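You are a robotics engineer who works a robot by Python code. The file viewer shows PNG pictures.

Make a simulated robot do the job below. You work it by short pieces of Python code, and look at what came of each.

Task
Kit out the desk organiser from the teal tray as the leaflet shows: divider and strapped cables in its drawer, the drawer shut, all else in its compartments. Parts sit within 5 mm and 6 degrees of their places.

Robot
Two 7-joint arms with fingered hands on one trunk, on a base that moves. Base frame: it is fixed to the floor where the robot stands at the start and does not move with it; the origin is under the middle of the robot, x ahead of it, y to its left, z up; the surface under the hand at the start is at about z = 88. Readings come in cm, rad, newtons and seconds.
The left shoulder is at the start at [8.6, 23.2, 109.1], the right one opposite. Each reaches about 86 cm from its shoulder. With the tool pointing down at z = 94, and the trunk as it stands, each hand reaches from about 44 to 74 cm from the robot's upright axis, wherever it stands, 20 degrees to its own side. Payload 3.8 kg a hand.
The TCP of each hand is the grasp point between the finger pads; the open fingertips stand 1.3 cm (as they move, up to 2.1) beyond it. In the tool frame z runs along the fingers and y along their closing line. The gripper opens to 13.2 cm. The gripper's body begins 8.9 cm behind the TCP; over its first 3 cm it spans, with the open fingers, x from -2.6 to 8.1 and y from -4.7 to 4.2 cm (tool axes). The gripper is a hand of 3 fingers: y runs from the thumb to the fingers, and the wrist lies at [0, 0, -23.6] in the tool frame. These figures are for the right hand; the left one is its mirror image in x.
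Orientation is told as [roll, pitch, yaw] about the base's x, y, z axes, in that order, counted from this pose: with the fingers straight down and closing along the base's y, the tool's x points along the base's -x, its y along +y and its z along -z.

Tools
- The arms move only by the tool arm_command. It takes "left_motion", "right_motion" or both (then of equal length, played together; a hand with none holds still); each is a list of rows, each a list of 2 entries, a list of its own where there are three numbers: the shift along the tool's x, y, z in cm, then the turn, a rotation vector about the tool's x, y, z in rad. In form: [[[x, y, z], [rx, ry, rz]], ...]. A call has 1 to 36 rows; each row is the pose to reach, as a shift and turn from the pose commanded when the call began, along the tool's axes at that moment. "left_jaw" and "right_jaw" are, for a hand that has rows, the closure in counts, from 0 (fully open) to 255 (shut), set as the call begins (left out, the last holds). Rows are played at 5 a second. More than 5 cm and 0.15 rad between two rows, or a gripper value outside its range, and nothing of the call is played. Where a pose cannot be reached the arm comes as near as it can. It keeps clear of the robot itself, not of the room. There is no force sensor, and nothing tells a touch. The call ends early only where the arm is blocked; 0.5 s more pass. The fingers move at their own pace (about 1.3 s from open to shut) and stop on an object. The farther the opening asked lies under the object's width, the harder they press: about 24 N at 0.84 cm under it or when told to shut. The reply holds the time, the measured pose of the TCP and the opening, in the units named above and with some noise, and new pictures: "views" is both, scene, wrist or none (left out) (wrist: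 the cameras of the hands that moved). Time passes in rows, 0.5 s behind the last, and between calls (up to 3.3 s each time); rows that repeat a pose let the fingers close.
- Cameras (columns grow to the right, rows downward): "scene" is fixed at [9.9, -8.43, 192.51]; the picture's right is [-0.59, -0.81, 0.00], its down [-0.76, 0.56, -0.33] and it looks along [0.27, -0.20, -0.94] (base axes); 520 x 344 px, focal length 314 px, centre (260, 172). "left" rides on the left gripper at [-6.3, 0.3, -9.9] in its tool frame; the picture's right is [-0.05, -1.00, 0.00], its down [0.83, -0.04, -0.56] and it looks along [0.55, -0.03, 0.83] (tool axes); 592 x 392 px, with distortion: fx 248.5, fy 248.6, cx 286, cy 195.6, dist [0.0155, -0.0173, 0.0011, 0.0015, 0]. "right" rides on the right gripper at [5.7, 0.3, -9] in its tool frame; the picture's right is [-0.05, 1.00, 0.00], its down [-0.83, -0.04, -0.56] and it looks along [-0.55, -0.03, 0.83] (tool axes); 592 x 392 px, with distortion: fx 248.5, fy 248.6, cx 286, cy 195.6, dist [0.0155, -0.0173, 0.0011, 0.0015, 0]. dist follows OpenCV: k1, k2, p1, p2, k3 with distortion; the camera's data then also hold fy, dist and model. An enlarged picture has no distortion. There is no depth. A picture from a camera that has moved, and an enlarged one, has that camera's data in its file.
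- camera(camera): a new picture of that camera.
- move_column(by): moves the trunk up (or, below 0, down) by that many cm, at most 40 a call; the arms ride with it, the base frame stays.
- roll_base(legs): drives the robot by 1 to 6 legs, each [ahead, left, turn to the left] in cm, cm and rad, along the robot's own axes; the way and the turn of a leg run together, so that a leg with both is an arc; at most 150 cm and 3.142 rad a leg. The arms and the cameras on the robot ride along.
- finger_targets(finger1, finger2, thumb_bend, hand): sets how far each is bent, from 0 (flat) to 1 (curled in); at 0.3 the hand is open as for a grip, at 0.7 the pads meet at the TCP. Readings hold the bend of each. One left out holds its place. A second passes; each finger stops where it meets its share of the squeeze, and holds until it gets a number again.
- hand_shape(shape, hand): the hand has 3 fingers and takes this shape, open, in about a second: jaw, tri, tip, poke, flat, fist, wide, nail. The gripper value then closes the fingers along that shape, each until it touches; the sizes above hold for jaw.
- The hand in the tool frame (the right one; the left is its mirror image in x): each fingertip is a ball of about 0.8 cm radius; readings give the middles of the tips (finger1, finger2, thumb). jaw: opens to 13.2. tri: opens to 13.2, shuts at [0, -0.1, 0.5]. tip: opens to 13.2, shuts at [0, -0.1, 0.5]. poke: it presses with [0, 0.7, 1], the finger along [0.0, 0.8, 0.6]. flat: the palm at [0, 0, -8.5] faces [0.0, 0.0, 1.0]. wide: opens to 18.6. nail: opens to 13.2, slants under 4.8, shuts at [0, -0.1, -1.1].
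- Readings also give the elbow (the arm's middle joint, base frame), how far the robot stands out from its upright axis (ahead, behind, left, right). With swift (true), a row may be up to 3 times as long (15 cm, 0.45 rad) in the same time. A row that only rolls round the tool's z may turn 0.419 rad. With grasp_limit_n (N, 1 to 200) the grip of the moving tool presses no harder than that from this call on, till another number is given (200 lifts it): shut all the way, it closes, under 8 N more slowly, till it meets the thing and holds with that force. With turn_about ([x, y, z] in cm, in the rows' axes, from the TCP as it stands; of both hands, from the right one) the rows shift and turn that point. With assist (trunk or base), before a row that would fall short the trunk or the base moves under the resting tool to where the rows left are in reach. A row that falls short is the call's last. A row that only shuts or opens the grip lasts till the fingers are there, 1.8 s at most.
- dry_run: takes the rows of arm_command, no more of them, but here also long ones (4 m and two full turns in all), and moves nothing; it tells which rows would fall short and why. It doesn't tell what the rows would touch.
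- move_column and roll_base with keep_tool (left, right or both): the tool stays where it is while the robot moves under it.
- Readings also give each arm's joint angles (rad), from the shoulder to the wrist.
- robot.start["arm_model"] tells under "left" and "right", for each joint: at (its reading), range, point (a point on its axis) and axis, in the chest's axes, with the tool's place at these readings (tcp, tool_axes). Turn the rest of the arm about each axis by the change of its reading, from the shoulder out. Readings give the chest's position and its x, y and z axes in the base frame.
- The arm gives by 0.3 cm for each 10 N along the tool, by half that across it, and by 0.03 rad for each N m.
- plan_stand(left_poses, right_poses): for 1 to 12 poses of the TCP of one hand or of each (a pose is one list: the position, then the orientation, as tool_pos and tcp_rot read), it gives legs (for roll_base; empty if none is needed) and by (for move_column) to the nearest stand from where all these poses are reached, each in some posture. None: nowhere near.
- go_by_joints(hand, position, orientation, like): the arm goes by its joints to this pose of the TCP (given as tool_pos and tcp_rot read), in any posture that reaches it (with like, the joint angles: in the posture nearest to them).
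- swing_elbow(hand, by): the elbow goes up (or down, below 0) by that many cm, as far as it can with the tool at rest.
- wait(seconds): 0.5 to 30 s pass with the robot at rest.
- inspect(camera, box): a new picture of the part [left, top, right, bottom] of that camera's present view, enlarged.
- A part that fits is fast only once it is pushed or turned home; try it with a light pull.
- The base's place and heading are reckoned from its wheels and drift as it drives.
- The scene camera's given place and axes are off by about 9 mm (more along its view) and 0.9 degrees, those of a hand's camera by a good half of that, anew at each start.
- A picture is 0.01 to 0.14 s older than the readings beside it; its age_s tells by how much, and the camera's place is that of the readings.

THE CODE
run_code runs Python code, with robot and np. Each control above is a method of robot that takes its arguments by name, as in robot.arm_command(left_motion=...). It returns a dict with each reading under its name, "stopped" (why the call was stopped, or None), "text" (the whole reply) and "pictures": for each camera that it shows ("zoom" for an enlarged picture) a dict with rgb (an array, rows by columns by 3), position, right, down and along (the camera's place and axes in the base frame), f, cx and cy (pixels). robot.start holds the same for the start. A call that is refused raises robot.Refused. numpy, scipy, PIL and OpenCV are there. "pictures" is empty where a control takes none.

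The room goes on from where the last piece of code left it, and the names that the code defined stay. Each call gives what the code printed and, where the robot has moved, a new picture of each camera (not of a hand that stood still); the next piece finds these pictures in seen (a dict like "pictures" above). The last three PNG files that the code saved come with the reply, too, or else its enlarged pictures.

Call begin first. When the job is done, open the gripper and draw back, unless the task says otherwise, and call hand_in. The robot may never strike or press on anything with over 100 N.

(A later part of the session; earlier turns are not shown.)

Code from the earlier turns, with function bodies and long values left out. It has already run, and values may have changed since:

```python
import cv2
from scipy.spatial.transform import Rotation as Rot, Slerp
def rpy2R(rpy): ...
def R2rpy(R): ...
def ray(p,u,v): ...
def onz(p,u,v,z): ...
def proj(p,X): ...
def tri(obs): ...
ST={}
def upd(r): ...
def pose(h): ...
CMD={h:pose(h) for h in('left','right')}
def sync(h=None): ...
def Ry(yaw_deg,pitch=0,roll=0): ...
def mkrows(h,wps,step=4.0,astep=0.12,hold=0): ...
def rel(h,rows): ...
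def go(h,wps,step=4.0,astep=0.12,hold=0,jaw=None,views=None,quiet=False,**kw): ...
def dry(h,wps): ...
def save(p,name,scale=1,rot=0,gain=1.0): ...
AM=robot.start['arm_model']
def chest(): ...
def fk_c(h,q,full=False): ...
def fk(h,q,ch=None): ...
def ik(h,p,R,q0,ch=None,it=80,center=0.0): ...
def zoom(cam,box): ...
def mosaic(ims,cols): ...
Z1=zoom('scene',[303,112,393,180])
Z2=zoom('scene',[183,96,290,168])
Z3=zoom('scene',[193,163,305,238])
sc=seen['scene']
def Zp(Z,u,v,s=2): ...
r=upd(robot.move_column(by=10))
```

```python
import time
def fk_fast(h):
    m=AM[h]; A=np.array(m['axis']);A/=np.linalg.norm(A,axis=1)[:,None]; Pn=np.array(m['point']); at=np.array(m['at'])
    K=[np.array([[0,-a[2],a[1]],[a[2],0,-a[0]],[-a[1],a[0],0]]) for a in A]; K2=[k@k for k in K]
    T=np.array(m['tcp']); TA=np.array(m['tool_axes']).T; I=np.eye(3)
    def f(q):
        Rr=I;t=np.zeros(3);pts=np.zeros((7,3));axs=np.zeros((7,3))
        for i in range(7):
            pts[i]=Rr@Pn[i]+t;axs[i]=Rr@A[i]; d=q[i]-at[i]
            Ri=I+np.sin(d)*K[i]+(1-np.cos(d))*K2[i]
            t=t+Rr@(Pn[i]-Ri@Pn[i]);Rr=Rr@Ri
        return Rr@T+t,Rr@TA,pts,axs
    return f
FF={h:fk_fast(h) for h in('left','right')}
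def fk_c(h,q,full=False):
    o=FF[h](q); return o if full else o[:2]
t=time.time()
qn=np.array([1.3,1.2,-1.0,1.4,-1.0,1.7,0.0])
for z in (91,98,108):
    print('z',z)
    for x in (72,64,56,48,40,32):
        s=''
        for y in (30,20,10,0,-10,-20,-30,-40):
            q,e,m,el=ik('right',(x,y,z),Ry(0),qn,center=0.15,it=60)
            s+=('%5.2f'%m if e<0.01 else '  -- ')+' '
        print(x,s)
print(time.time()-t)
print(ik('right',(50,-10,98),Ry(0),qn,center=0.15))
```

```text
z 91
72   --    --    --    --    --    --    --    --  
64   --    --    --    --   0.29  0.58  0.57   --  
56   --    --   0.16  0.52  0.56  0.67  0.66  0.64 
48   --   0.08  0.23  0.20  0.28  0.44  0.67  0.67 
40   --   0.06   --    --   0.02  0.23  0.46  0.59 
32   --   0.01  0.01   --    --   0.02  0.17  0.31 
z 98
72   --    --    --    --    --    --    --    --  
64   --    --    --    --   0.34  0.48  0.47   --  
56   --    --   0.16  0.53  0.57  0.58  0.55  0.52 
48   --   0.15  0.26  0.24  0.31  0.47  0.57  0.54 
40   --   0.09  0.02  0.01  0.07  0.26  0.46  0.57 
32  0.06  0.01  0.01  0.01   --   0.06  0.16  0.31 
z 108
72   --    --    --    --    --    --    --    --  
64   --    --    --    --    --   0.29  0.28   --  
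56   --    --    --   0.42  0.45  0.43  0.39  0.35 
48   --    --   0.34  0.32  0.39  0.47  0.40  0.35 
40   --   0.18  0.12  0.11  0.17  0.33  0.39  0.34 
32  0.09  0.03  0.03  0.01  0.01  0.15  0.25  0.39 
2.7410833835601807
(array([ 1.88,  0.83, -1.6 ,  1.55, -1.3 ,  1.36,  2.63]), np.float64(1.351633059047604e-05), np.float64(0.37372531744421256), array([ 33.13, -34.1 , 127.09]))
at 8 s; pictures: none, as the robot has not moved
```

```python
# shelf corner from the two earlier views
def campose(h,p,R):
    if h=='right': o=np.array([5.7,0.3,-9]);rt=np.array([-0.05,1,0]);dn=np.array([-0.83,-0.04,-0.56]);al=np.array([-0.55,-0.03,0.83])
    else: o=np.array([-6.3,0.3,-9.9]);rt=np.array([-0.05,-1,0]);dn=np.array([0.83,-0.04,-0.56]);al=np.array([0.55,-0.03,0.83])
    return dict(position=p+R@o,right=R@rt,down=R@dn,along=R@al,f=248.5,fy=248.6,cx=286,cy=195.6,dist=[0.0155,-0.0173,0.0011,0.0015,0])
c=campose('right',np.array([32,-60,121.2]),Ry(-26,-35))
print('shelf',tri([(sc,428,82),(c,12,172)]))
print('leaf TL',tri([(sc,274,31),(c,402,217)]),'TR',tri([(sc,393,10),(c,168,226)]))
r=upd(robot.roll_base(legs=[[0,0,-0.428],[-2,-30,0]])); print(r['text']); sync()
print({a:(b if a!='rgb' else b.shape) for a,b in r['pictures']['scene'].items()})
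```

```text
shelf (array([ 26.08, -77.62, 117.59]), array([1.31, 1.31]))
leaf TL (array([ 67.81, -56.71, 113.68]), array([0.49, 0.49])) TR (array([ 51.2 , -93.02, 113.66]), array([0.64, 0.64]))
clock: 13.0
left_tool_pos: [31.86, -26.1, 124.99]
left_tcp_rot: [0.001, 0.001, -0.442]
left_gripper_width: 13.17
left_shape: jaw
left_bend: [0.3, 0.3, 0.3]
left_fingertips: [[-1.28, 7.36, 0.52], [1.2, 7.34, 0.44], [0.03, -7.54, 0.32]]
left_joint angles: [2.066, 1.141, -1.121, 1.555, -1.096, 2.016, -0.546]
left_elbow: [26.52, -0.24, 134.62]
right_tool_pos: [11.55, -67.26, 127.1]
right_tcp_rot: [0.004, -0.027, -0.439]
right_gripper_width: 13.18
right_shape: jaw
right_bend: [0.3, 0.3, 0.3]
right_fingertips: [[1.19, 7.45, 0.52], [-1.18, 7.38, 0.47], [0.04, -7.56, 0.36]]
right_joint angles: [-0.627, 2.555, 1.363, 1.333, 2.225, -1.885, -0.922]
right_elbow: [-16.48, -70.78, 139.17]
trunk travel left (down, up): [-47.2, 0.9]
robot x, y, heading: [-14.61, -25.76, -0.443]
stands out: [50.8, 28.0, 48.0, 48.8]
chest position: [-15.68, -25.78, 117.61]
chest axes: [[0.891, -0.422, -0.1672], [0.4281, 0.9037, 0.0004], [0.151, -0.0719, 0.9859]]
{'position': array([  9.9 ,  -8.43, 192.51]), 'right': array([-0.59, -0.81,  0.  ]), 'down': array([-0.76,  0.56, -0.33]), 'along': array([ 0.27, -0.2 , -0.94]), 'f': 314.3, 'cx': 260.0, 'cy': 172.0, 'age_s': 0.059, 'rgb': (344, 520, 3)}
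at 13 s; pictures: scene, right, left
```

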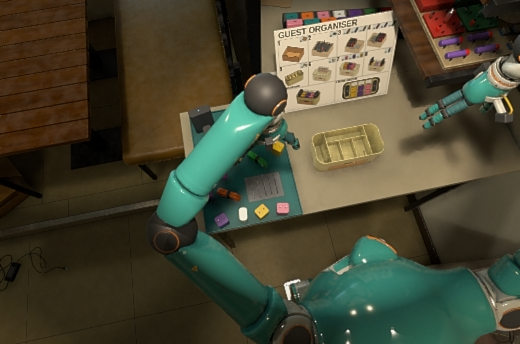

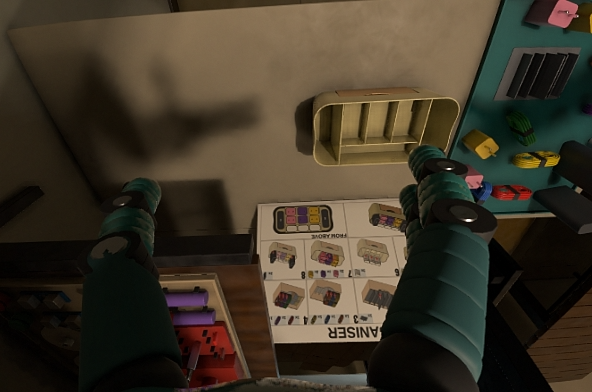

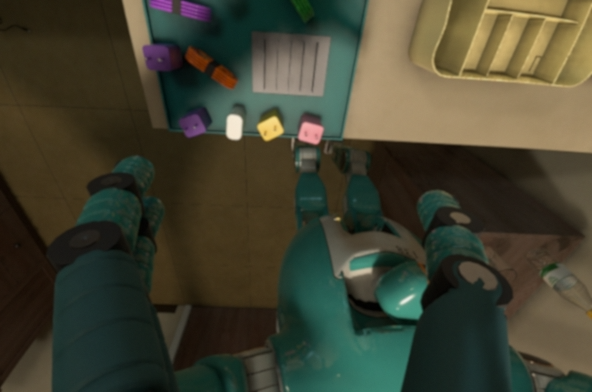

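```python
TH=np.radians(-25.0)
RT=Rot.from_euler('z',TH).as_matrix()
def W(a,l,z): return RT@np.array([a,l,z],float)
def T(p): return RT.T@np.array(p,float)
def Rt(yaw=0,pitch=0,roll=0): return RT@rpy2R(np.radians([roll,pitch,yaw]))
def info(h):
    p,R=pose(h); print(h,'T',T(p),'rpyT',np.degrees(R2rpy(RT.T@R)),'w',ST[h+'_gripper_width'],'q',ST[h+'_joint angles'],'elb',T(ST[h+'_elbow']))
info('right');info('left')
print(T([ST['robot x, y, heading'][0],ST['robot x, y, heading'][1],0]))
r=go('right',[(W(42,-46,112),Rt(0))]); info('right')
r=upd(robot.swing_elbow(hand='right',by=-8)); info('right'); print(r['stopped'])
for i in range(6):
    r=robot.camera(camera='right'); print(r.get('right_tool_pos'),r.get('right_tcp_rot'),r['pictures']['right']['position'],r['pictures']['right']['along']*100)
```

```text
right T [ 38.89 -56.08 127.1 ] rpyT [ 0.23 -1.55 -0.15] w 13.18 q [-0.627, 2.555, 1.363, 1.333, 2.225, -1.885, -0.922] elb [ 14.98 -71.11 139.17]
left T [ 39.91 -10.19 124.99] rpyT [ 0.06  0.06 -0.32] w 13.17 q [2.066, 1.141, -1.121, 1.555, -1.096, 2.016, -0.546] elb [ 24.14  10.99 134.62]
[ -2.35 -29.52   0.  ]
right at [ 12.94 -65.64 124.14] rpy [  0.17  -1.55 -25.15] err [-5.68 -6.2  12.14] [-0.5  -1.47 -0.15] w 13.18
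right T [ 39.47 -54.02 124.14] rpyT [ 0.17 -1.55 -0.15] w 13.18 q [-0.822, 2.555, 1.614, 1.419, 2.117, -1.885, -0.799] elb [ 17.29 -71.87 136.52]
right T [ 39.33 -53.95 123.99] rpyT [ 0.23 -1.55 -0.15] w 13.18 q [-0.848, 2.553, 1.66, 1.419, 2.1, -1.902, -0.787] elb [ 17.6  -71.71 136.05]
None
None None [  7.58 -62.73 132.98] [ 51.22 -26.86 -81.58]
None None [  7.58 -62.73 132.98] [ 51.22 -26.86 -81.58]
None None [  7.58 -62.73 132.98] [ 51.22 -26.86 -81.58]
None None [  7.58 -62.73 132.98] [ 51.22 -26.86 -81.58]
None None [  7.58 -62.73 132.98] [ 51.22 -26.86 -81.58]
None None [  7.58 -62.73 132.98] [ 51.22 -26.86 -81.58]
at 16 s; pictures: scene, right
```

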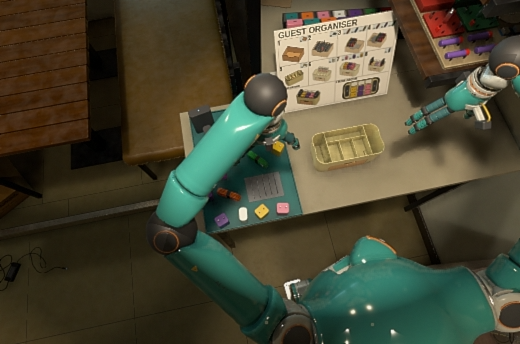

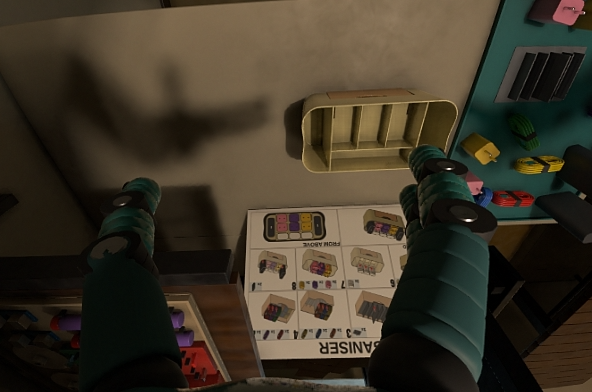

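```python
sync()
dry('right',[(W(42,-46,112),Rt(0))]);
dry('right',[(W(36,-50,124),Rt(0))]);
q0=np.array(ST['right_joint angles'])
qn=np.array([1.8,0.9,-1.5,1.5,1.85,-1.5,-0.5])
q1,e,m,el=ik('right',W(42,-44,116),Rt(0),qn,center=0.15); print(q1,e,m,T(el))
for t in np.linspace(0,1,8):
    P,R=fk('right',q0+(q1-q0)*t); print(T(P),T(R[:,2]))
```

```text
right hand would fall short: row 1 (row 1: joint 2 at its end (1 is at the shoulder); short by 13.5 cm and 0.035 rad; another posture of the arm reaches the last pose; with assist the robot looks for a place from which the rows are in reach)
right fingertips at the last pose, as now bent (base frame): [[20.6, -52.3, 111.7], [22.8, -53.4, 111.7], [15.4, -66.4, 111.7]]
right hand would fall short: row 1 (row 1: joint 2 at its end (1 is at the shoulder); short by 2.8 cm and 0.017 rad; another posture of the arm reaches the last pose; with assist the robot looks for a place from which the rows are in reach)
right fingertips at the last pose, as now bent (base frame): [[13.5, -53.4, 123.7], [15.7, -54.5, 123.7], [8.3, -67.5, 123.8]]
[ 2.03  1.03 -1.28  1.64  1.99 -1.77 -0.47] 1.2571336922896785e-07 0.24180647119671428 [ 26.45 -68.59 132.7 ]
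[ 39.3  -54.11 124.24] [ 0.03  0.   -1.  ]
[ 37.15 -65.21 129.18] [ 0.18 -0.06 -0.98]
[ 34.13 -74.25 128.99] [ 0.26  0.01 -0.97]
[ 33.98 -77.85 124.04] [ 0.27  0.18 -0.94]
[ 37.54 -74.13 118.34] [ 0.21  0.35 -0.91]
[ 41.72 -64.31 115.33] [ 0.07  0.42 -0.91]
[ 43.16 -52.61 115.09] [-0.03  0.3  -0.95]
[ 42. -44. 116.] [-0.  0. -1.]
at 16 s; pictures: scene
```

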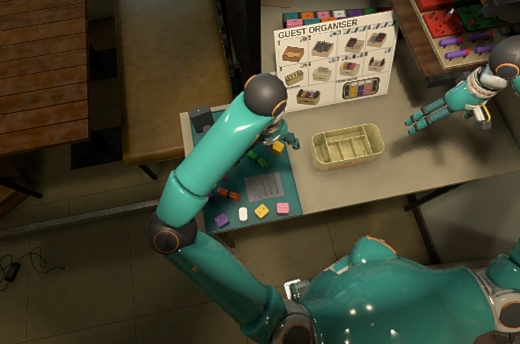

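```python
def goj(h,p,R,like):
    r=upd(robot.go_by_joints(hand=h,position=[float(x) for x in p],orientation=[float(x) for x in R2rpy(R)],like=[float(x) for x in like]))
    if r['stopped']: print('STOPPED',r['stopped'])
    sync(); info(h); return r
def go(h,wps,step=4.0,astep=0.12,hold=0,jaw=None,views=None,quiet=False,tol=1.0,**kw):
    rows=mkrows(h,wps,step,astep,hold); r=None
    while rows:
        ch,rows=rows[:36],rows[36:]
        a={h+'_motion':rel(h,ch)}; a.update(kw)
        if jaw is not None: a[h+'_jaw']=int(round(jaw))
        if views and not rows: a['views']=views
        r=upd(robot.arm_command(**a))
        CMD[h]=ch[-1]
        p,R=pose(h)
        e=p-ch[-1][0]; ea=Rot.from_matrix(R@ch[-1][1].T).as_rotvec()
        extra=[l for l in r['text'].split('\n') if l.split(':')[0] not in robot.start and not l.startswith('at ')]
        if extra: print('NOTE',extra)
        if r['stopped'] or np.linalg.norm(e)>tol or np.linalg.norm(ea)>0.08 or any('short' in l for l in extra):
            print('STOPPED',r['stopped'],T(e),np.degrees(ea)); sync(h); info(h); raise RuntimeError('move not finished')
    if not quiet: print(h,'T',T(p),'rpyT',np.degrees(R2rpy(RT.T@R)),'err',T(e),'w',ST[h+'_gripper_width'])
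    return r
r=goj('right',W(42,-44,116),Rt(0),q1)
print(r['text'])
```

```text
Traceback (most recent call last):
  File "code14", line 23, in <module>
    r=goj('right',W(42,-44,116),Rt(0),q1)
  File "code14", line 3, in goj
    r=upd(robot.go_by_joints(hand=h,position=[float(x) for x in p],orientation=[float(x) for x in R2rpy(R)],like=[float(x) for x in like]))
          ~~~~~~~~~~~~~~~~~~^^^^^^^^^^^^^^^^^^^^^^^^^^^^^^^^^^^^^^^^^^^^^^^^^^^^^^^^^^^^^^^^^^^^^^^^^^^^^^^^^^^^^^^^^^^^^^^^^^^^^^^^^^^^^^
Refused: it found no way there; nothing moved
at 16 s; pictures: scene
```

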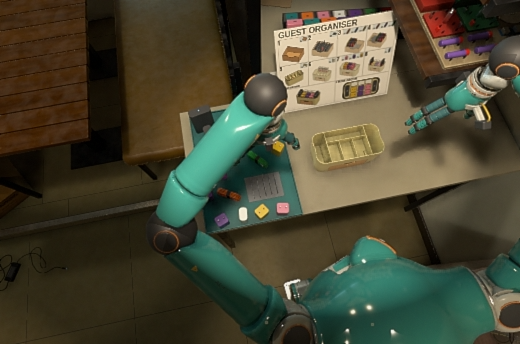

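```python
qm=q0+(q1-q0)*0.45
P,R=fk('right',qm)
r=goj('right',P,R,qm)
r=goj('right',W(42,-44,116),Rt(0),q1)
```

```text
right T [ 34.14 -77.73 123.17] rpyT [ 19.54  -4.64 -39.4 ] w 13.18 q [0.246, 1.885, 0.527, 1.508, 2.063, -1.829, -0.654] elb [  3.28 -84.19 128.54]
right T [ 41.9  -43.94 115.93] rpyT [ 0.06  0.06 -0.15] w 13.18 q [1.972, 1.019, -1.197, 1.644, 1.958, -1.812, -0.449] elb [ 26.99 -68.56 131.55]
at 23 s; pictures: scene, right
```

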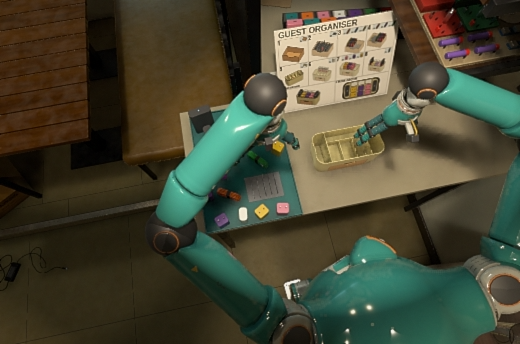

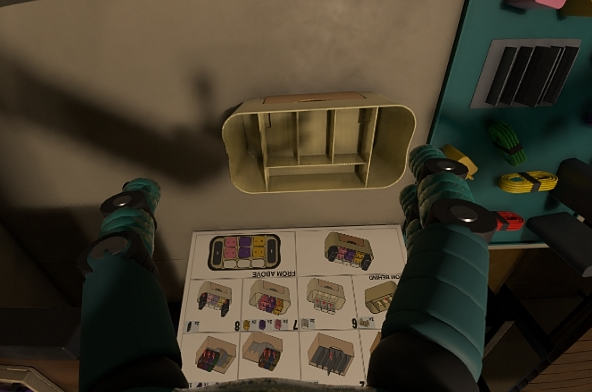

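```python
r=go('left',[(W(42,2,118),Rt(0))])
CAL=[]
def shot(h,store=None):
    r=upd(robot.wait(seconds=0.5))
    p=robot.camera(camera=h)['pictures'][h]
    p=dict(p); p['tp'],p['tR']=pose(h); p['hand']=h; p['q']=list(ST[h+'_joint angles']); p['base']=list(ST['robot x, y, heading'])
    if store is not None: store.append(p)
    return p
for a,l,z,yw,pt in [(50,-41,110,0,0),(50,-39,110,45,0),(51,-40,111,85,0),(48,-41,117,40,0),(50,-42,110,-45,0),(50,-42,111,-90,0),(46,-41,118,-50,0),(42,-41,106,0,0),(38,-41,104,0,-25)]:
    go('right',[(W(a,l,z),Rt(yw,pt))],astep=0.14)
    shot('right',CAL)
save(mosaic([c['rgb'] for c in CAL],3),'a.png',1,0,1.4)
for c in CAL:
    Rc=np.array([c['right'],c['down'],c['along']]).T
    print(c['tR'].T@(c['position']-c['tp']),(c['tR'].T@Rc).round(4).ravel()*100)
```

```text
NOTE ["left joints allow a turn about the tool's z of: [2.094, -4.014]"]
left T [ 41.64   2.05 118.04] rpyT [-0.17  0.    0.19] err [-0.36  0.05  0.04] w 13.17
NOTE ["right joints allow a turn about the tool's z of: [3.665, -2.269]"]
right T [ 50.28 -41.18 110.09] rpyT [ 0.    0.29 -0.1 ] err [ 0.28 -0.18  0.09] w 13.18
NOTE ["right joints allow a turn about the tool's z of: [4.538, -1.571]"]
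right T [ 50.17 -39.07 110.01] rpyT [-0.06 -0.06 45.45] err [ 0.17 -0.07  0.01] w 13.18
NOTE ["right joints allow a turn about the tool's z of: [5.236, -0.873]"]
right T [ 51.01 -40.03 110.99] rpyT [ 0.23 -0.11 85.16] err [ 0.01 -0.03 -0.01] w 13.18
NOTE ["right joints allow a turn about the tool's z of: [4.712, -1.745]"]
right T [ 48.18 -40.99 117.21] rpyT [-0.23 -0.29 39.95] err [0.18 0.01 0.21] w 13.18
NOTE ["right joints allow a turn about the tool's z of: [2.967, -3.142]"]
right T [ 50.07 -42.   110.04] rpyT [ -0.34   0.06 -45.02] err [ 0.07 -0.    0.04] w 13.18
NOTE ["right joints allow a turn about the tool's z of: [2.443, -3.84]"]
right T [ 50.05 -42.03 111.1 ] rpyT [  0.23  -0.06 -90.11] err [ 0.05 -0.03  0.1 ] w 13.18
NOTE ["right joints allow a turn about the tool's z of: [3.142, -3.316]"]
right T [ 46.11 -40.94 118.08] rpyT [  0.34  -0.23 -49.83] err [0.11 0.06 0.08] w 13.18
NOTE ["right joints allow a turn about the tool's z of: [3.491, -2.618]"]
right T [ 42.18 -41.1  105.98] rpyT [-0.06 -0.11  0.13] err [ 0.18 -0.1  -0.02] w 13.18
NOTE ["right joints allow a turn about the tool's z of: [2.967, -3.142]"]
right T [ 38.06 -41.09 104.02] rpyT [  0.17 -25.15   0.02] err [ 0.06 -0.09  0.02] w 13.18
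[ 5.71  0.34 -8.98] [ -5.56 -83.02 -55.47  99.84  -4.71  -2.97  -0.16 -55.55  83.15]
[ 5.67  0.21 -8.96] [ -5.4  -83.14 -55.32  99.85  -4.54  -2.92  -0.08 -55.39  83.26]
[ 5.53  0.21 -9.04] [ -5.31 -83.12 -55.35  99.86  -4.47  -2.87  -0.1  -55.42  83.23]
[ 5.58  0.29 -8.8 ] [ -5.19 -83.03 -55.49  99.86  -4.35  -2.84  -0.06 -55.56  83.14]
[ 5.77  0.39 -8.83] [ -5.22 -82.96 -55.59  99.86  -4.33  -2.94   0.03 -55.68  83.07]
[ 5.59  0.3  -9.03] [ -5.3  -82.97 -55.59  99.86  -4.44  -2.91  -0.06 -55.66  83.09]
[ 5.63  0.29 -8.96] [ -5.05 -82.97 -55.6   99.88  -4.28  -2.68  -0.16 -55.67  83.07]
[ 5.75  0.39 -9.06] [ -5.2  -83.05 -55.46  99.86  -4.37  -2.82  -0.08 -55.54  83.15]
[ 5.73  0.35 -8.92] [ -5.07 -83.09 -55.41  99.88  -4.13  -2.95   0.17 -55.48  83.19]
at 44 s; pictures: scene, right, left, a.png
```

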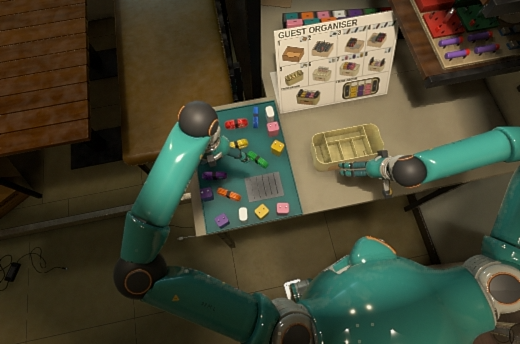

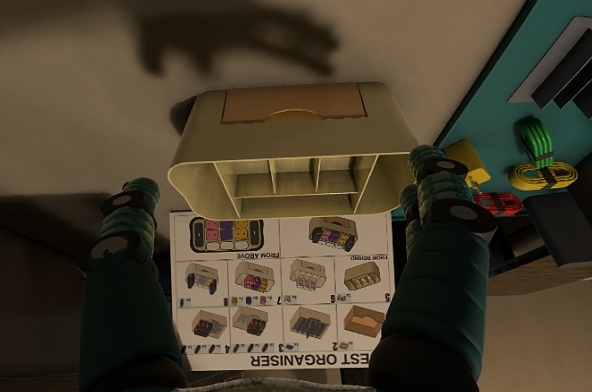

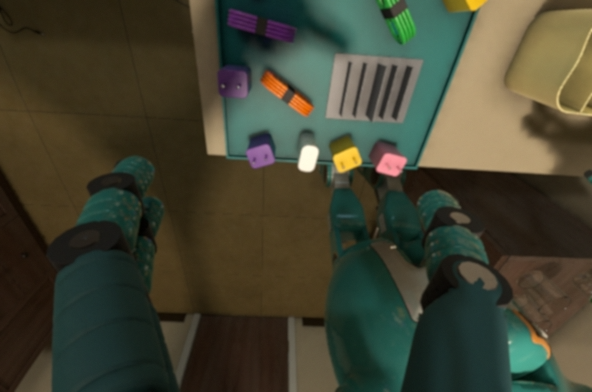

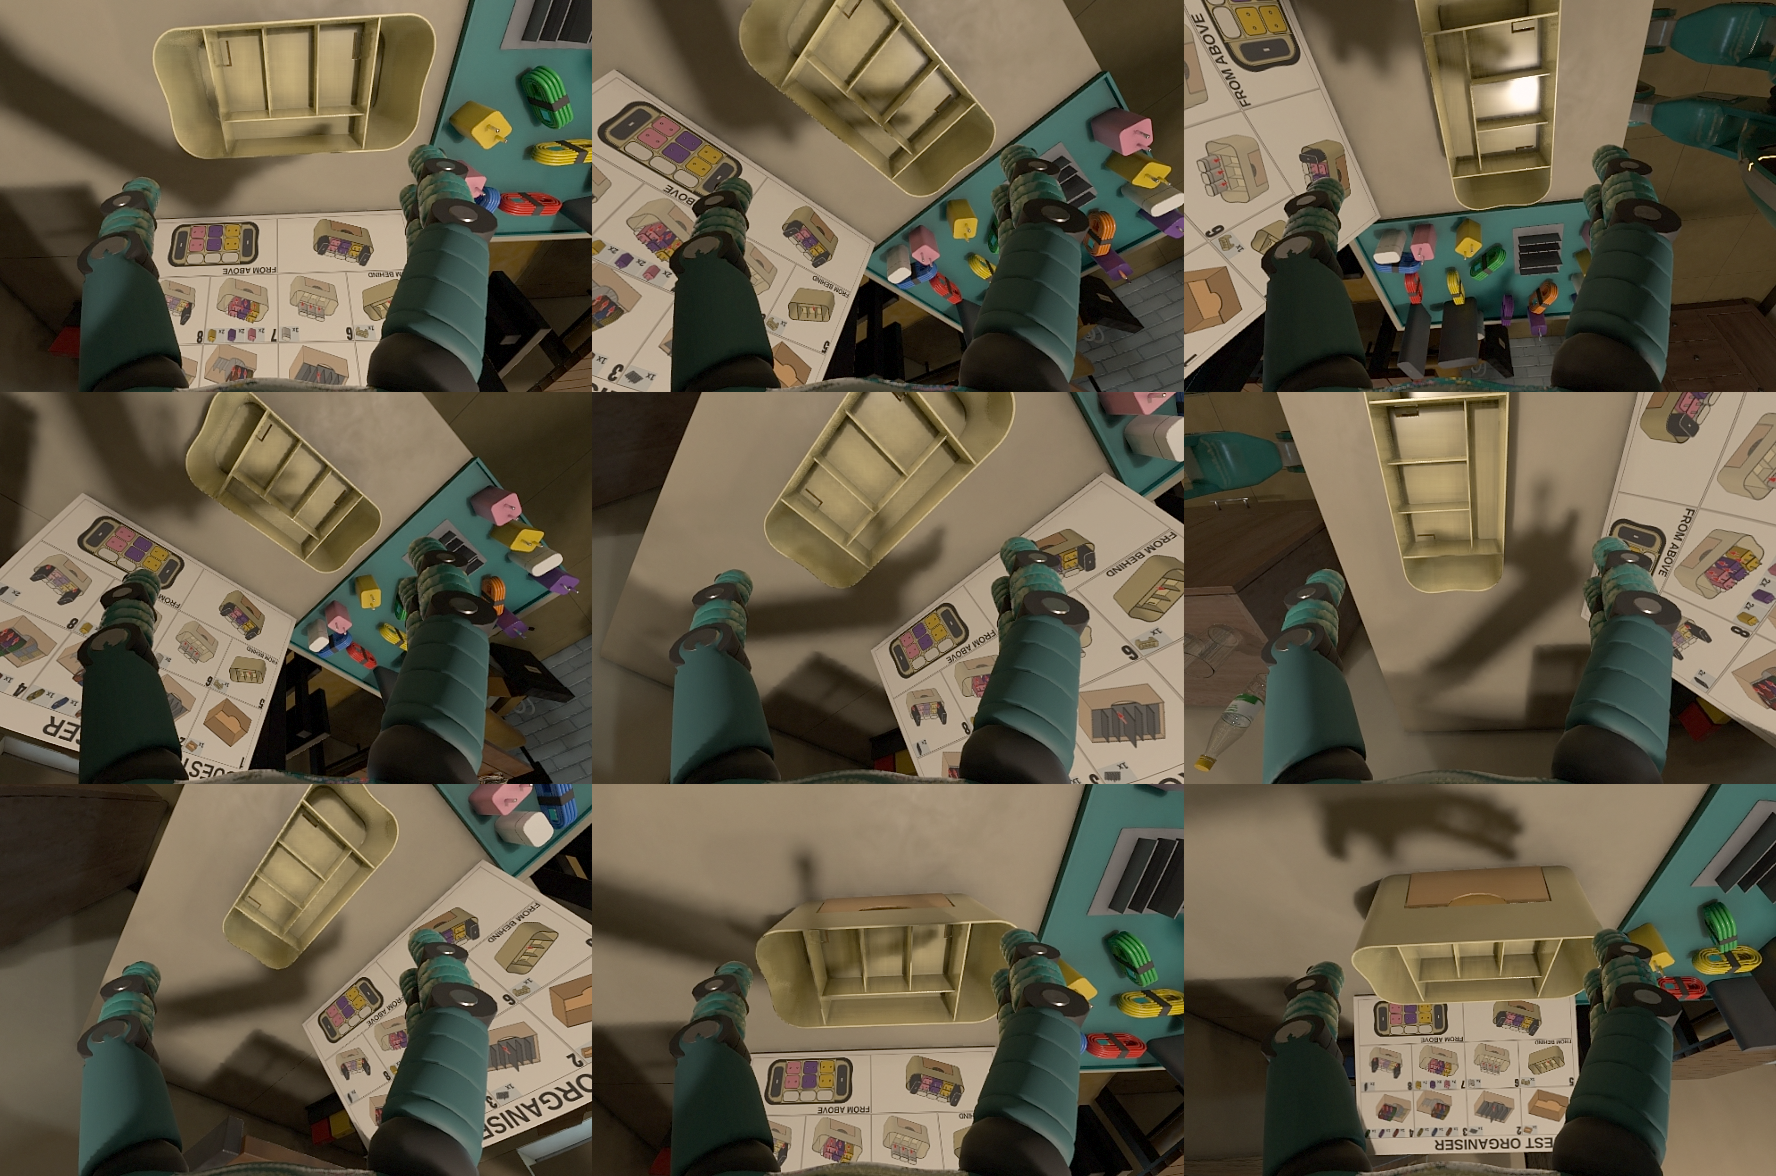

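```python
from scipy.optimize import least_squares
def Rc_(p): return np.array([p['right'],p['down'],p['along']],float).T
def rays(p,uv):
    uv=np.asarray(uv,float).reshape(-1,2)
    if p.get('dist') is not None:
        K=np.array([[p['f'],0,p['cx']],[0,p.get('fy',p['f']),p['cy']],[0,0,1]])
        xy=cv2.undistortPoints(uv[:,None,:],K,np.array(p['dist'],float))[:,0]
    else: xy=(uv-[p['cx'],p['cy']])/p['f']
    d=np.c_[xy,np.ones(len(xy))]; return d/np.linalg.norm(d,axis=1)[:,None]
fmask=np.ones((392,592),np.uint8)*255
cv2.fillPoly(fmask,[np.array([(115,172),(165,172),(165,270),(195,370),(360,370),(395,250),(395,180),(405,138),(450,138),(500,205),(500,392),(72,392),(72,250)])],0)
sift=cv2.SIFT_create(4000,contrastThreshold=0.015)
def feats(p,mask=fmask):
    g=cv2.cvtColor(p['rgb'],cv2.COLOR_RGB2GRAY); g=cv2.resize(g,None,fx=2,fy=2,interpolation=cv2.INTER_CUBIC)
    g=cv2.createCLAHE(2.0,(4,4)).apply(g)
    k,d=sift.detectAndCompute(g,None if mask is None else cv2.resize(mask,None,fx=2,fy=2))
    return (np.array([x.pt for x in k])+0.25)/2-0.5,d
FE=[feats(c) for c in CAL]
bf=cv2.BFMatcher()
def pairs(CAL,FE):
    M=[]
    for i in range(len(CAL)):
        for j in range(i+1,len(CAL)):
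            m=bf.knnMatch(FE[i][1],FE[j][1],k=2); g=[a for a,b in m if a.distance<0.72*b.distance]
            if len(g)<6: continue
            M.append((i,j,rays(CAL[i],FE[i][0][[a.queryIdx for a in g]]),rays(CAL[j],FE[j][0][[a.trainIdx for a in g]])))
    return M
M=pairs(CAL,FE)
def epi(x,CAL,M,xs=None):
    dR=Rot.from_rotvec(x[3:6]).as_matrix(); out=[]
    Ps=[(np.array(c['position'])+Rc_(c)@x[:3],Rc_(c)@dR) for c in CAL]
    for i,j,a,b in M:
        da=a@Ps[i][1].T; db=b@Ps[j][1].T; t=Ps[j][0]-Ps[i][0]; t=t/np.linalg.norm(t)
        na=np.cross(t,da); nb=np.cross(t,db)
        out.append(248*np.sum(na*db,1)/np.sqrt((na**2).sum(1)+(nb**2).sum(1)+1e-6))
    return np.concatenate(out)
e0=epi(np.zeros(6),CAL,M); print(len(e0),np.median(np.abs(e0)))
s=least_squares(epi,np.zeros(6),args=(CAL,M),loss='cauchy',f_scale=1.5,x_scale=[1,1,1,.02,.02,.02])
s=least_squares(epi,s.x,args=(CAL,M),loss='cauchy',f_scale=0.5,x_scale=[1,1,1,.02,.02,.02])
e1=epi(s.x,CAL,M); print(s.x[:3],np.degrees(s.x[3:]),np.median(np.abs(e1)),(np.abs(e1)<1).mean())
cov=np.linalg.inv(s.jac.T@s.jac)*0.3**2; print(np.sqrt(np.diag(cov))*[1,1,1,57,57,57])
k=0
for i,j,a,b in M:
    e=e1[k:k+len(a)];k+=len(a); g=np.abs(e)<2
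    print((i,j),g.sum(),'%.2f'%np.median(e[g]) if g.sum() else '',end='; ')
```

```text
5581 3.221326826627888
[ 0.45  0.06 -2.57] [-0.27 -0.34  0.23] 0.814807050724386 0.5183658842501344
[0.01 0.05 0.08 0.01 0.02 0.02]
(0, 1) 141 -0.12; (0, 2) 83 0.16; (0, 3) 139 -0.02; (0, 4) 128 0.56; (0, 5) 53 -0.35; (0, 6) 110 -0.07; (0, 7) 187 -0.02; (0, 8) 105 0.02; (1, 2) 123 0.61; (1, 3) 208 0.22; (1, 4) 89 0.48; (1, 5) 42 -0.07; (1, 6) 70 -0.06; (1, 7) 98 -0.32; (1, 8) 55 -0.36; (2, 3) 79 -0.03; (2, 4) 39 0.20; (2, 5) 38 -0.28; (2, 6) 30 -0.47; (2, 7) 50 0.38; (2, 8) 20 0.48; (3, 4) 75 0.27; (3, 5) 29 -0.09; (3, 6) 74 -0.26; (3, 7) 82 -0.14; (3, 8) 92 -0.01; (4, 5) 69 -1.06; (4, 6) 314 -0.28; (4, 7) 73 0.55; (4, 8) 45 0.42; (5, 6) 38 0.08; (5, 7) 69 -0.44; (5, 8) 19 -0.37; (6, 7) 59 0.10; (6, 8) 65 0.03; (7, 8) 97 0.06;
at 44 s; pictures: none, as the robot has not moved
```

```python
def filt(M,CAL,thr=0.6):
    out=[]
    for i,j,a,b in M:
        e=epi(np.zeros(6),CAL,[(i,j,a,b)]); g=np.abs(e)<14; a,b=a[g],b[g]
        if len(a)<12: continue
        E,inl=cv2.findEssentialMat(a[:,:2]/a[:,2:],b[:,:2]/b[:,2:],np.eye(3),cv2.RANSAC,0.9999,thr/248)
        inl=inl.ravel()>0
        if inl.sum()>=12: out.append((i,j,a[inl],b[inl]))
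    return out
M2=filt(M,CAL)
def epi2(x,CAL,M,sp=0.05,sr=0.0015,prior=True):
    dR=Rot.from_rotvec(x[3:6]).as_matrix(); out=[]; n=len(CAL); v=x[6:].reshape(n,6)
    Ps=[(np.array(c['position'])+Rc_(c)@x[:3]+v[k,:3]*sp,Rot.from_rotvec(v[k,3:]*sr).as_matrix()@Rc_(c)@dR) for k,c in enumerate(CAL)]
    for i,j,a,b in M:
        da=a@Ps[i][1].T; db=b@Ps[j][1].T; t=Ps[j][0]-Ps[i][0]; t=t/np.linalg.norm(t)
        na=np.cross(t,da); nb=np.cross(t,db)
        e=248*np.sum(na*db,1)/np.sqrt((na**2).sum(1)+(nb**2).sum(1)+1e-6)/0.25
        out.append(np.sign(e)*np.sqrt(4*np.log1p(e*e/4)))
    out+= [x[6:],x[:3]/0.4,x[3:6]/0.007]
    return np.concatenate(out)
x0=np.zeros(6+6*len(CAL))
for sp,sr in[(0.05,0.0015),(0.3,0.005)]:
    s=least_squares(epi2,x0,args=(CAL,M2,sp,sr),x_scale=np.r_[[1,1,1,.02,.02,.02],np.ones(6*len(CAL))*10])
    e=s.fun[:-len(x0)]*0.25
    print(len(e),s.x[:3],np.degrees(s.x[3:6]),np.median(np.abs(e)),s.cost)
    print(np.c_[s.x[6:].reshape(-1,6)[:,:3]*sp,np.degrees(s.x[6:].reshape(-1,6)[:,3:]*sr)])
    print(np.sqrt(np.diag(np.linalg.inv(s.jac.T@s.jac)))[:6]*[1,1,1,57,57,57])
```

```text
2773 [ 0.18 -0.3  -2.  ] [-0.18  0.24  0.19] 0.10278863477760924 1030.5191434532792
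[[ 0.12 -0.02 -0.01 -0.09  0.14  0.14]
 [ 0.01  0.17  0.17 -0.05  0.02  0.07]
 [-0.12 -0.14  0.15  0.25 -0.16  0.  ]
 [ 0.02 -0.08  0.25  0.11  0.11  0.11]
 [-0.02 -0.03 -0.05 -0.05 -0.06 -0.02]
 [ 0.05  0.12 -0.25  0.09 -0.15 -0.22]
 [-0.14 -0.03 -0.28 -0.   -0.07 -0.06]
 [ 0.13 -0.05 -0.02 -0.11  0.05  0.1 ]
 [-0.04  0.05  0.04  0.04 -0.   -0.11]]
[0.03 0.1  0.17 0.04 0.1  0.13]
2773 [ 0.17 -0.82 -0.74] [-0.15  0.22  0.12] 0.10187265244346246 907.1163662415016
[[ 0.12 -0.02  0.09 -0.05  0.25  0.18]
 [-0.08  0.1   0.19 -0.08  0.02  0.06]
 [-0.23 -0.31  0.08  0.31 -0.27  0.07]
 [-0.04 -0.16  0.08  0.15  0.06  0.14]
 [ 0.    0.08 -0.04 -0.14 -0.12 -0.03]
 [ 0.13  0.25 -0.32 -0.07 -0.28 -0.3 ]
 [-0.03  0.07 -0.48 -0.13 -0.12 -0.09]
 [ 0.34 -0.16  0.24 -0.05  0.25  0.11]
 [-0.21  0.15  0.17  0.08  0.08 -0.12]]
[0.13 0.23 0.34 0.12 0.22 0.28]
at 44 s; pictures: none, as the robot has not moved
```

```python
L=[]
for i in range(6): shot('right',L)
g0=cv2.cvtColor(L[0]['rgb'],cv2.COLOR_RGB2GRAY).astype(np.float32)[80:360,180:390]
for c in L:
    g=cv2.cvtColor(c['rgb'],cv2.COLOR_RGB2GRAY).astype(np.float32)[80:360,180:390]
    print(T(c['position']),T(c['tp']),np.degrees(Rot.from_matrix(Rc_(c)@Rc_(L[0]).T).as_rotvec()),np.array(cv2.phaseCorrelate(g0,g)[0]),c['q'],c['base'])
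ZF=zoom('right',[205,65,385,135]); save(ZF,'a.png',2,2,1.4)
```

```text
[ 29.04 -40.74 109.73] [ 38.01 -41.08 104.07] [-0.  0.  0.] [0. 0.] [1.946, 1.089, -1.426, 2.323, 1.419, -1.417, 0.113] [-14.62, -25.76, -0.443]
[ 29.04 -40.74 109.73] [ 38.   -41.08 104.07] [-0.    0.    0.01] [-0.04  0.03] [1.946, 1.089, -1.426, 2.323, 1.419, -1.417, 0.113] [-14.62, -25.76, -0.443]
[ 29.04 -40.74 109.73] [ 38.   -41.08 104.07] [-0.    0.    0.01] [-0.05  0.04] [1.946, 1.089, -1.426, 2.323, 1.419, -1.417, 0.113] [-14.62, -25.76, -0.443]
[ 29.04 -40.74 109.73] [ 38.   -41.08 104.07] [0.   0.   0.01] [-0.04  0.02] [1.946, 1.089, -1.426, 2.323, 1.419, -1.417, 0.113] [-14.62, -25.76, -0.443]
[ 29.04 -40.74 109.73] [ 38.   -41.08 104.07] [-0.    0.    0.01] [-0.02  0.02] [1.946, 1.089, -1.426, 2.323, 1.419, -1.417, 0.113] [-14.62, -25.76, -0.443]
[ 29.04 -40.74 109.73] [ 38.   -41.08 104.07] [-0.    0.01  0.01] [-0.02  0.03] [1.946, 1.089, -1.426, 2.323, 1.419, -1.417, 0.113] [-14.62, -25.76, -0.443]
at 47 s; pictures: scene, a.png
```

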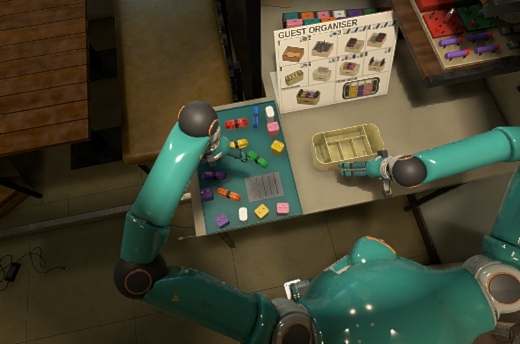

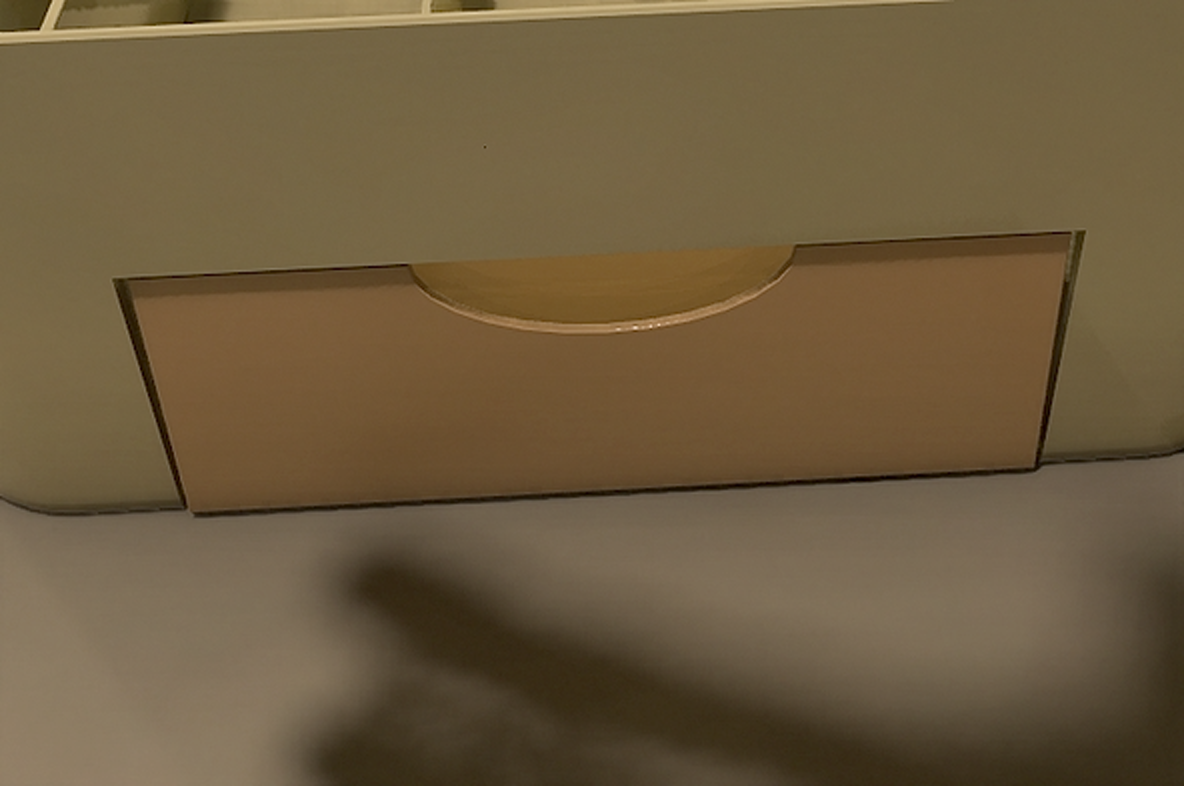

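```python
cm=[(50,-41,110,0,0),(50,-39,110,45,0),(51,-40,111,85,0),(48,-41,117,40,0),(50,-42,110,-45,0),(50,-42,111,-90,0),(46,-41,118,-50,0),(42,-41,106,0,0),(38,-41,104,0,-25)]
MR=Rot.from_matrix([c['tR'].T@Rc_(c) for c in CAL]).mean().as_matrix(); Mt=np.mean([c['tR'].T@(c['position']-c['tp']) for c in CAL],0)
print(Mt,MR*100)
for c,(a,l,z,yw,pt) in zip(CAL,cm):
    Rk=Rc_(c)@MR.T; pk=c['position']-Rk@Mt
    print(T(c['tp'])-[a,l,z],T(pk)-[a,l,z],np.degrees(Rot.from_matrix(c['tR']@Rt(yw,pt).T).as_rotvec()),np.degrees(Rot.from_matrix(Rk@Rt(yw,pt).T).as_rotvec()))
# ortho views of the rim plane
def ortho(p,z,a0,a1,l0,l1,s=40):
    A,Lm=np.meshgrid(np.arange(a1,a0,-1/s),np.arange(l1,l0,-1/s),indexing='ij')
    X=np.stack([A,Lm,np.full_like(A,z)],-1).reshape(-1,3)@RT.T
    uv=proj(p,X).reshape(*A.shape,2).astype(np.float32)
    return cv2.remap(p['rgb'],uv[...,0],uv[...,1],cv2.INTER_CUBIC)
save(mosaic([ortho(c,98,43,59,-55,-27,20) for c in CAL[:8]+[Z1]],3),'a.png',1,0,1.3)
```

```text
[ 5.66  0.31 -8.95] [[ -5.26 -83.04 -55.48]
 [ 99.86  -4.4   -2.88]
 [ -0.05 -55.55  83.15]]
[ 0.26 -0.2   0.12] [ 0.21 -0.18  0.15] [-0.    0.13 -0.04] [ 0.05  0.1  -0.21]
[ 0.13 -0.05  0.05] [ 0.19 -0.14  0.04] [-0.03 -0.07  0.34] [-0.05  0.04  0.26]
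[ 0.   -0.02  0.  ] [0.11 0.09 0.08] [ 0.1  -0.06  0.1 ] [0.04 0.01 0.07]
[0.19 0.01 0.19] [0.26 0.05 0.04] [-0.16 -0.28  0.07] [-0.16 -0.29  0.11]
[0.08 0.   0.04] [ 0.07  0.12 -0.08] [-0.06  0.34  0.1 ] [-0.16  0.36  0.12]
[ 0.05 -0.02  0.07] [ 0.03 -0.1   0.16] [-0.02 -0.18  0.18] [-0.09 -0.15  0.15]
[0.13 0.07 0.06] [0.16 0.04 0.07] [-0.07 -0.2  -0.06] [-0.13 -0.27  0.06]
[ 0.17 -0.09 -0.01] [0.08 0.   0.1 ] [-0.05  0.02  0.02] [-0.03  0.03  0.05]
[ 0.01 -0.09  0.07] [-0.05 -0.06  0.01] [ 0.08 -0.08 -0.05] [-0.05  0.04 -0.  ]
at 47 s; pictures: a.png
```

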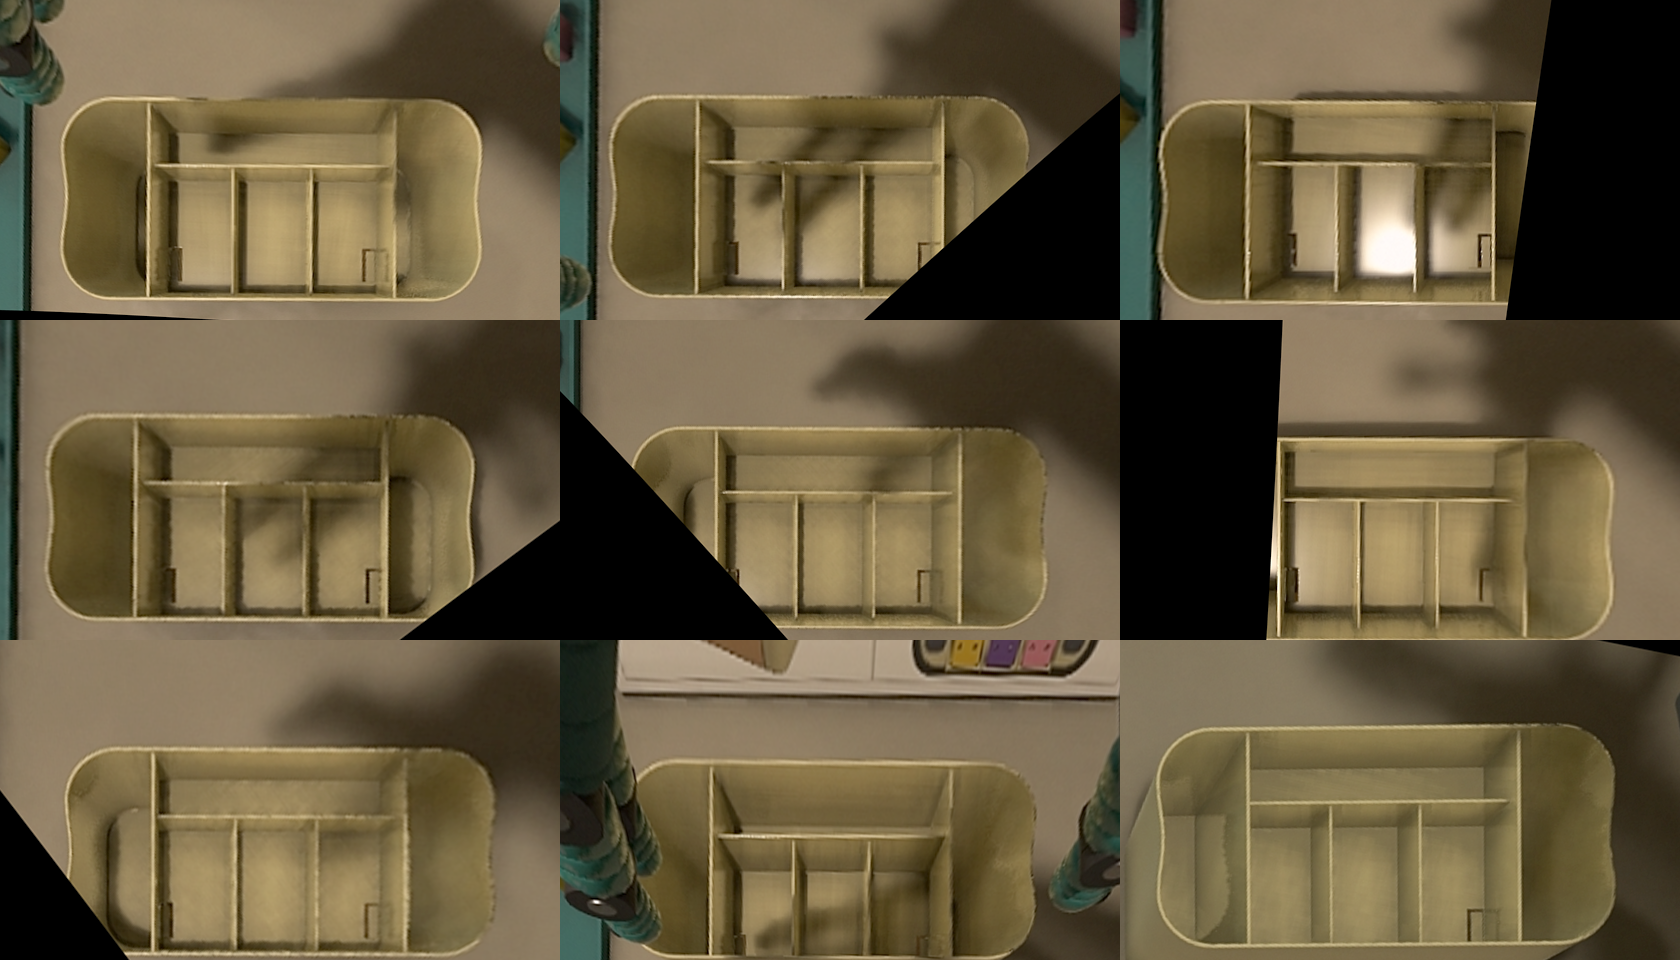

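```python
from scipy.ndimage import map_coordinates, gaussian_filter
def avgpose(c):
    Rk=Rc_(c)@MR.T; pk=c['position']-Rk@Mt
    return (pk+c['tp'])/2, Rot.from_matrix([Rk,c['tR']]).mean().as_matrix()
def withpose(c,pos,Rc):
    d=dict(c); d['position']=pos; d['right'],d['down'],d['along']=Rc[:,0],Rc[:,1],Rc[:,2]; return d
def camx(c,x,v=np.zeros(6)):
    p,R=avgpose(c); R=Rot.from_rotvec(v[3:]).as_matrix()@R; p=p+v[:3]
    return withpose(c,p+R@(Mt+x[:3]),R@MR@Rot.from_rotvec(x[3:6]).as_matrix())
picks=[dict(BL=(148,101),BR=(398,101),FL=(147,297),FR=(395,298),D1=(233,166),D2=(311,167)),
dict(BL=(137,98),BR=(384,99),FL=(137,296),D1=(225,162),D2=(303,163)),
dict(BL=(128,103),BR=(373,104),FL=(128,301),FR=(374,302),D1=(219,164),D2=(296,165)),
dict(BL=(135,96),BR=(386,97),FL=(135,298),FR=(386,299),D1=(224,163),D2=(305,164)),
dict(BL=(156,109),BR=(401,110),FR=(400,306),D1=(237,173),D2=(314,173)),
dict(BL=(161,119),BR=(406,120),FL=(159,317),FR=(405,318),D1=(239,180),D2=(317,181)),
dict(BL=(155,109),BR=(406,110),FL=(155,312),FR=(406,313),D1=(235,177),D2=(316,178)),
dict(BL=(151,122),BR=(391,123),D1=(233,196),D2=(308,197))]
names=['BL','BR','FL','FR','D1','D2']
OBS=[(k,names.index(n),proj(CAL[k],W(59-v/20,-27-u/20,98))[0]) for k,d in enumerate(picks) for n,(u,v) in d.items()]
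P0=np.array([T(tri([(CAL[k],*uv) for k,j,uv in OBS if j==i])[0]) for i in range(6)]); print(P0)
def resBA(x):
    n=len(CAL); v=x[6:6+6*n].reshape(n,6)*np.r_[[0.06]*3,[0.0015]*3]; P=x[6+6*n:].reshape(6,3)
    cs=[camx(c,x[:6],v[k]) for k,c in enumerate(CAL)]
    out=[(proj(cs[k],RT@P[j])[0]-uv)/0.5 for k,j,uv in OBS]
    for i,j,a,b in M2:
        da=a@Rc_(cs[i]).T; db=b@Rc_(cs[j]).T; t=cs[j]['position']-cs[i]['position']; t=t/np.linalg.norm(t)
        na=np.cross(t,da); nb=np.cross(t,db)
        e=248*np.sum(na*db,1)/np.sqrt((na**2).sum(1)+(nb**2).sum(1)+1e-6)/0.35
        out.append(np.sign(e)*np.sqrt(2*np.log1p(e*e/2)))
    return np.concatenate(out+[x[6:6+6*n],x[:3]/0.3,x[3:6]/0.006])
x0=np.r_[np.zeros(6+54),P0.ravel()]
s=least_squares(resBA,x0,x_scale='jac')
print(s.x[:3],np.degrees(s.x[3:6]),s.cost,np.sqrt(np.diag(np.linalg.inv(s.jac.T@s.jac)))[:6]*[1,1,1,57,57,57])
v=s.x[6:60].reshape(9,6)*np.r_[[0.06]*3,[0.0015]*3]
print(np.c_[v[:,:3]@RT,np.degrees(v[:,3:]@RT)]); print(s.x[60:].reshape(6,3)); print(np.std(s.fun[:2*len(OBS)])*0.5)
XB=s.x.copy()
```

```text
[[ 53.29 -34.63  99.04]
 [ 53.21 -46.36  99.12]
 [ 44.08 -34.86 100.28]
 [ 43.96 -46.1  100.19]
 [ 50.41 -38.54  98.03]
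 [ 50.36 -42.44  98.05]]
[ 1.24  0.22 -1.14] [-0.15  0.28  0.09] 609.3923045552186 [0.04 0.04 0.19 0.05 0.1  0.14]
[[ 0.03  0.05 -0.01 -0.13  0.04  0.02]
 [-0.07  0.09  0.16 -0.13  0.05 -0.04]
 [ 0.04 -0.11  0.21  0.21  0.04 -0.08]
 [ 0.04 -0.03  0.14  0.02  0.18  0.06]
 [ 0.    0.   -0.09 -0.04 -0.1   0.05]
 [ 0.01  0.06 -0.2   0.12 -0.05 -0.04]
 [-0.05 -0.09 -0.3  -0.01 -0.09  0.02]
 [ 0.11  0.02  0.04 -0.11 -0.07  0.1 ]
 [-0.11  0.01  0.03 -0.01  0.03 -0.09]]
[[ 53.59 -33.59  97.49]
 [ 53.65 -46.92  97.27]
 [ 42.95 -33.55  97.45]
 [ 42.89 -46.94  97.07]
 [ 50.41 -37.99  96.15]
 [ 50.38 -42.44  96.08]]
0.5570613500864999
at 47 s; pictures: none, as the robot has not moved
```

```python
_go=go
import builtins
def pr(*a):
    if a and a[0]=='NOTE':
        e=[l for l in a[1] if 'joints allow' not in l]
        if e: builtins.print('NOTE',e)
    else: builtins.print(*a)
src='''
def go(h,wps,step=4.0,astep=0.13,hold=0,jaw=None,views=None,quiet=False,tol=1.0,**kw):
    rows=mkrows(h,wps,step,astep,hold); r=None
    while rows:
        ch,rows=rows[:36],rows[36:]
        a={h+'_motion':rel(h,ch)}; a.update(kw)
        if jaw is not None: a[h+'_jaw']=int(round(jaw))
        if views and not rows: a['views']=views
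        r=upd(robot.arm_command(**a))
        CMD[h]=ch[-1]
        p,R=pose(h)
        e=p-ch[-1][0]; ea=Rot.from_matrix(R@ch[-1][1].T).as_rotvec()
        extra=[l for l in r['text'].split('\\n') if l.split(':')[0] not in robot.start and not l.startswith('at ') and 'joints allow' not in l]
        if extra: print('NOTE',extra)
        if r['stopped'] or np.linalg.norm(e)>tol or np.linalg.norm(ea)>0.08 or any('short' in l for l in extra):
            print('STOPPED',r['stopped'],T(e),np.degrees(ea)); sync(h); info(h); raise RuntimeError('move not finished')
    if not quiet: print(h,'T',T(p),'rpyT',np.degrees(R2rpy(RT.T@R)),'err',T(e),'w',ST[h+'_gripper_width'])
    return r
'''
exec(src)
def jaw(h,j,n=1,**kw): return go(h,[(None,None)],jaw=j,hold=n-1,**kw)
def shape(h,s):
    r=upd(robot.hand_shape(shape=s,hand=h)); return r
def zoomat(cam,X,half=9,p=None):
    p=p or robot.camera(camera=cam)['pictures'][cam]
    u,v=proj(p,X)[0]; d=(np.array(X)-p['position'])@p['along']; hh=half*p['f']/d; H,Wd=p['rgb'].shape[:2]
    hw=hh*Wd/H
    u=np.clip(u,hw,Wd-hw);v=np.clip(v,hh,H-hh)
    return zoom(cam,[u-hw,v-hh,u+hw,v+hh])
go('right',[(W(38,-40,112),Rt(10,-30)),(W(44,-22,112),Rt(50,-70))])
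ims=[];ims2=[];TIPS=[]
for sh,j in [('jaw',0),('jaw',200),('jaw',255),('tip',255),('nail',200),('nail',255)]:
    if ST['right_shape']!=sh: shape('right',sh)
    jaw('right',j,3,quiet=True); c=shot('right'); c['tips']=np.array(ST['right_fingertips']); TIPS.append(c)
    print(sh,j,ST['right_gripper_width'],ST['right_fingertips'],ST['right_bend'])
    p,R=pose('right'); ims.append(zoomat('scene',p-R[:,2]*4,8)['rgb']); ims2.append(c['rgb'])
save(mosaic(ims,3),'a.png',1,0,1.3); save(mosaic(ims2,3),'b.png',0.8,0,1.5)
```

```text
right T [ 43.95 -21.82 111.91] rpyT [ -0.63 -69.96  50.78] err [-0.05  0.18 -0.09] w 13.18
jaw 0 13.18 [[1.19, 7.45, 0.52], [-1.18, 7.38, 0.47], [0.04, -7.56, 0.36]] [0.3, 0.3, 0.3]
jaw 200 2.86 [[1.21, 2.16, 0.5], [-1.16, 2.12, 0.51], [0.04, -2.25, 0.42]] [0.62, 0.62, 0.61]
jaw 255 0.02 [[1.24, 0.2, 0.45], [-1.22, 0.2, 0.26], [-0.02, -0.09, 0.19]] [0.73, 0.73, 0.72]
tip 255 0.05 [[1.21, 0.15, 0.43], [-1.15, 0.03, 0.4], [0.04, -0.19, 0.19]] [0.73, 0.73, 0.71]
nail 200 2.92 [[1.2, 2.15, -0.96], [-1.25, 2.29, -1.02], [-0.02, -2.38, -1.17]] [0.66, 0.66, 0.5]
nail 255 0.0 [[1.22, 0.24, -1.23], [-1.14, 0.12, -1.18], [-0.01, -0.34, -1.41]] [0.78, 0.78, 0.89]
at 72 s; pictures: scene, right, a.png, b.png
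```

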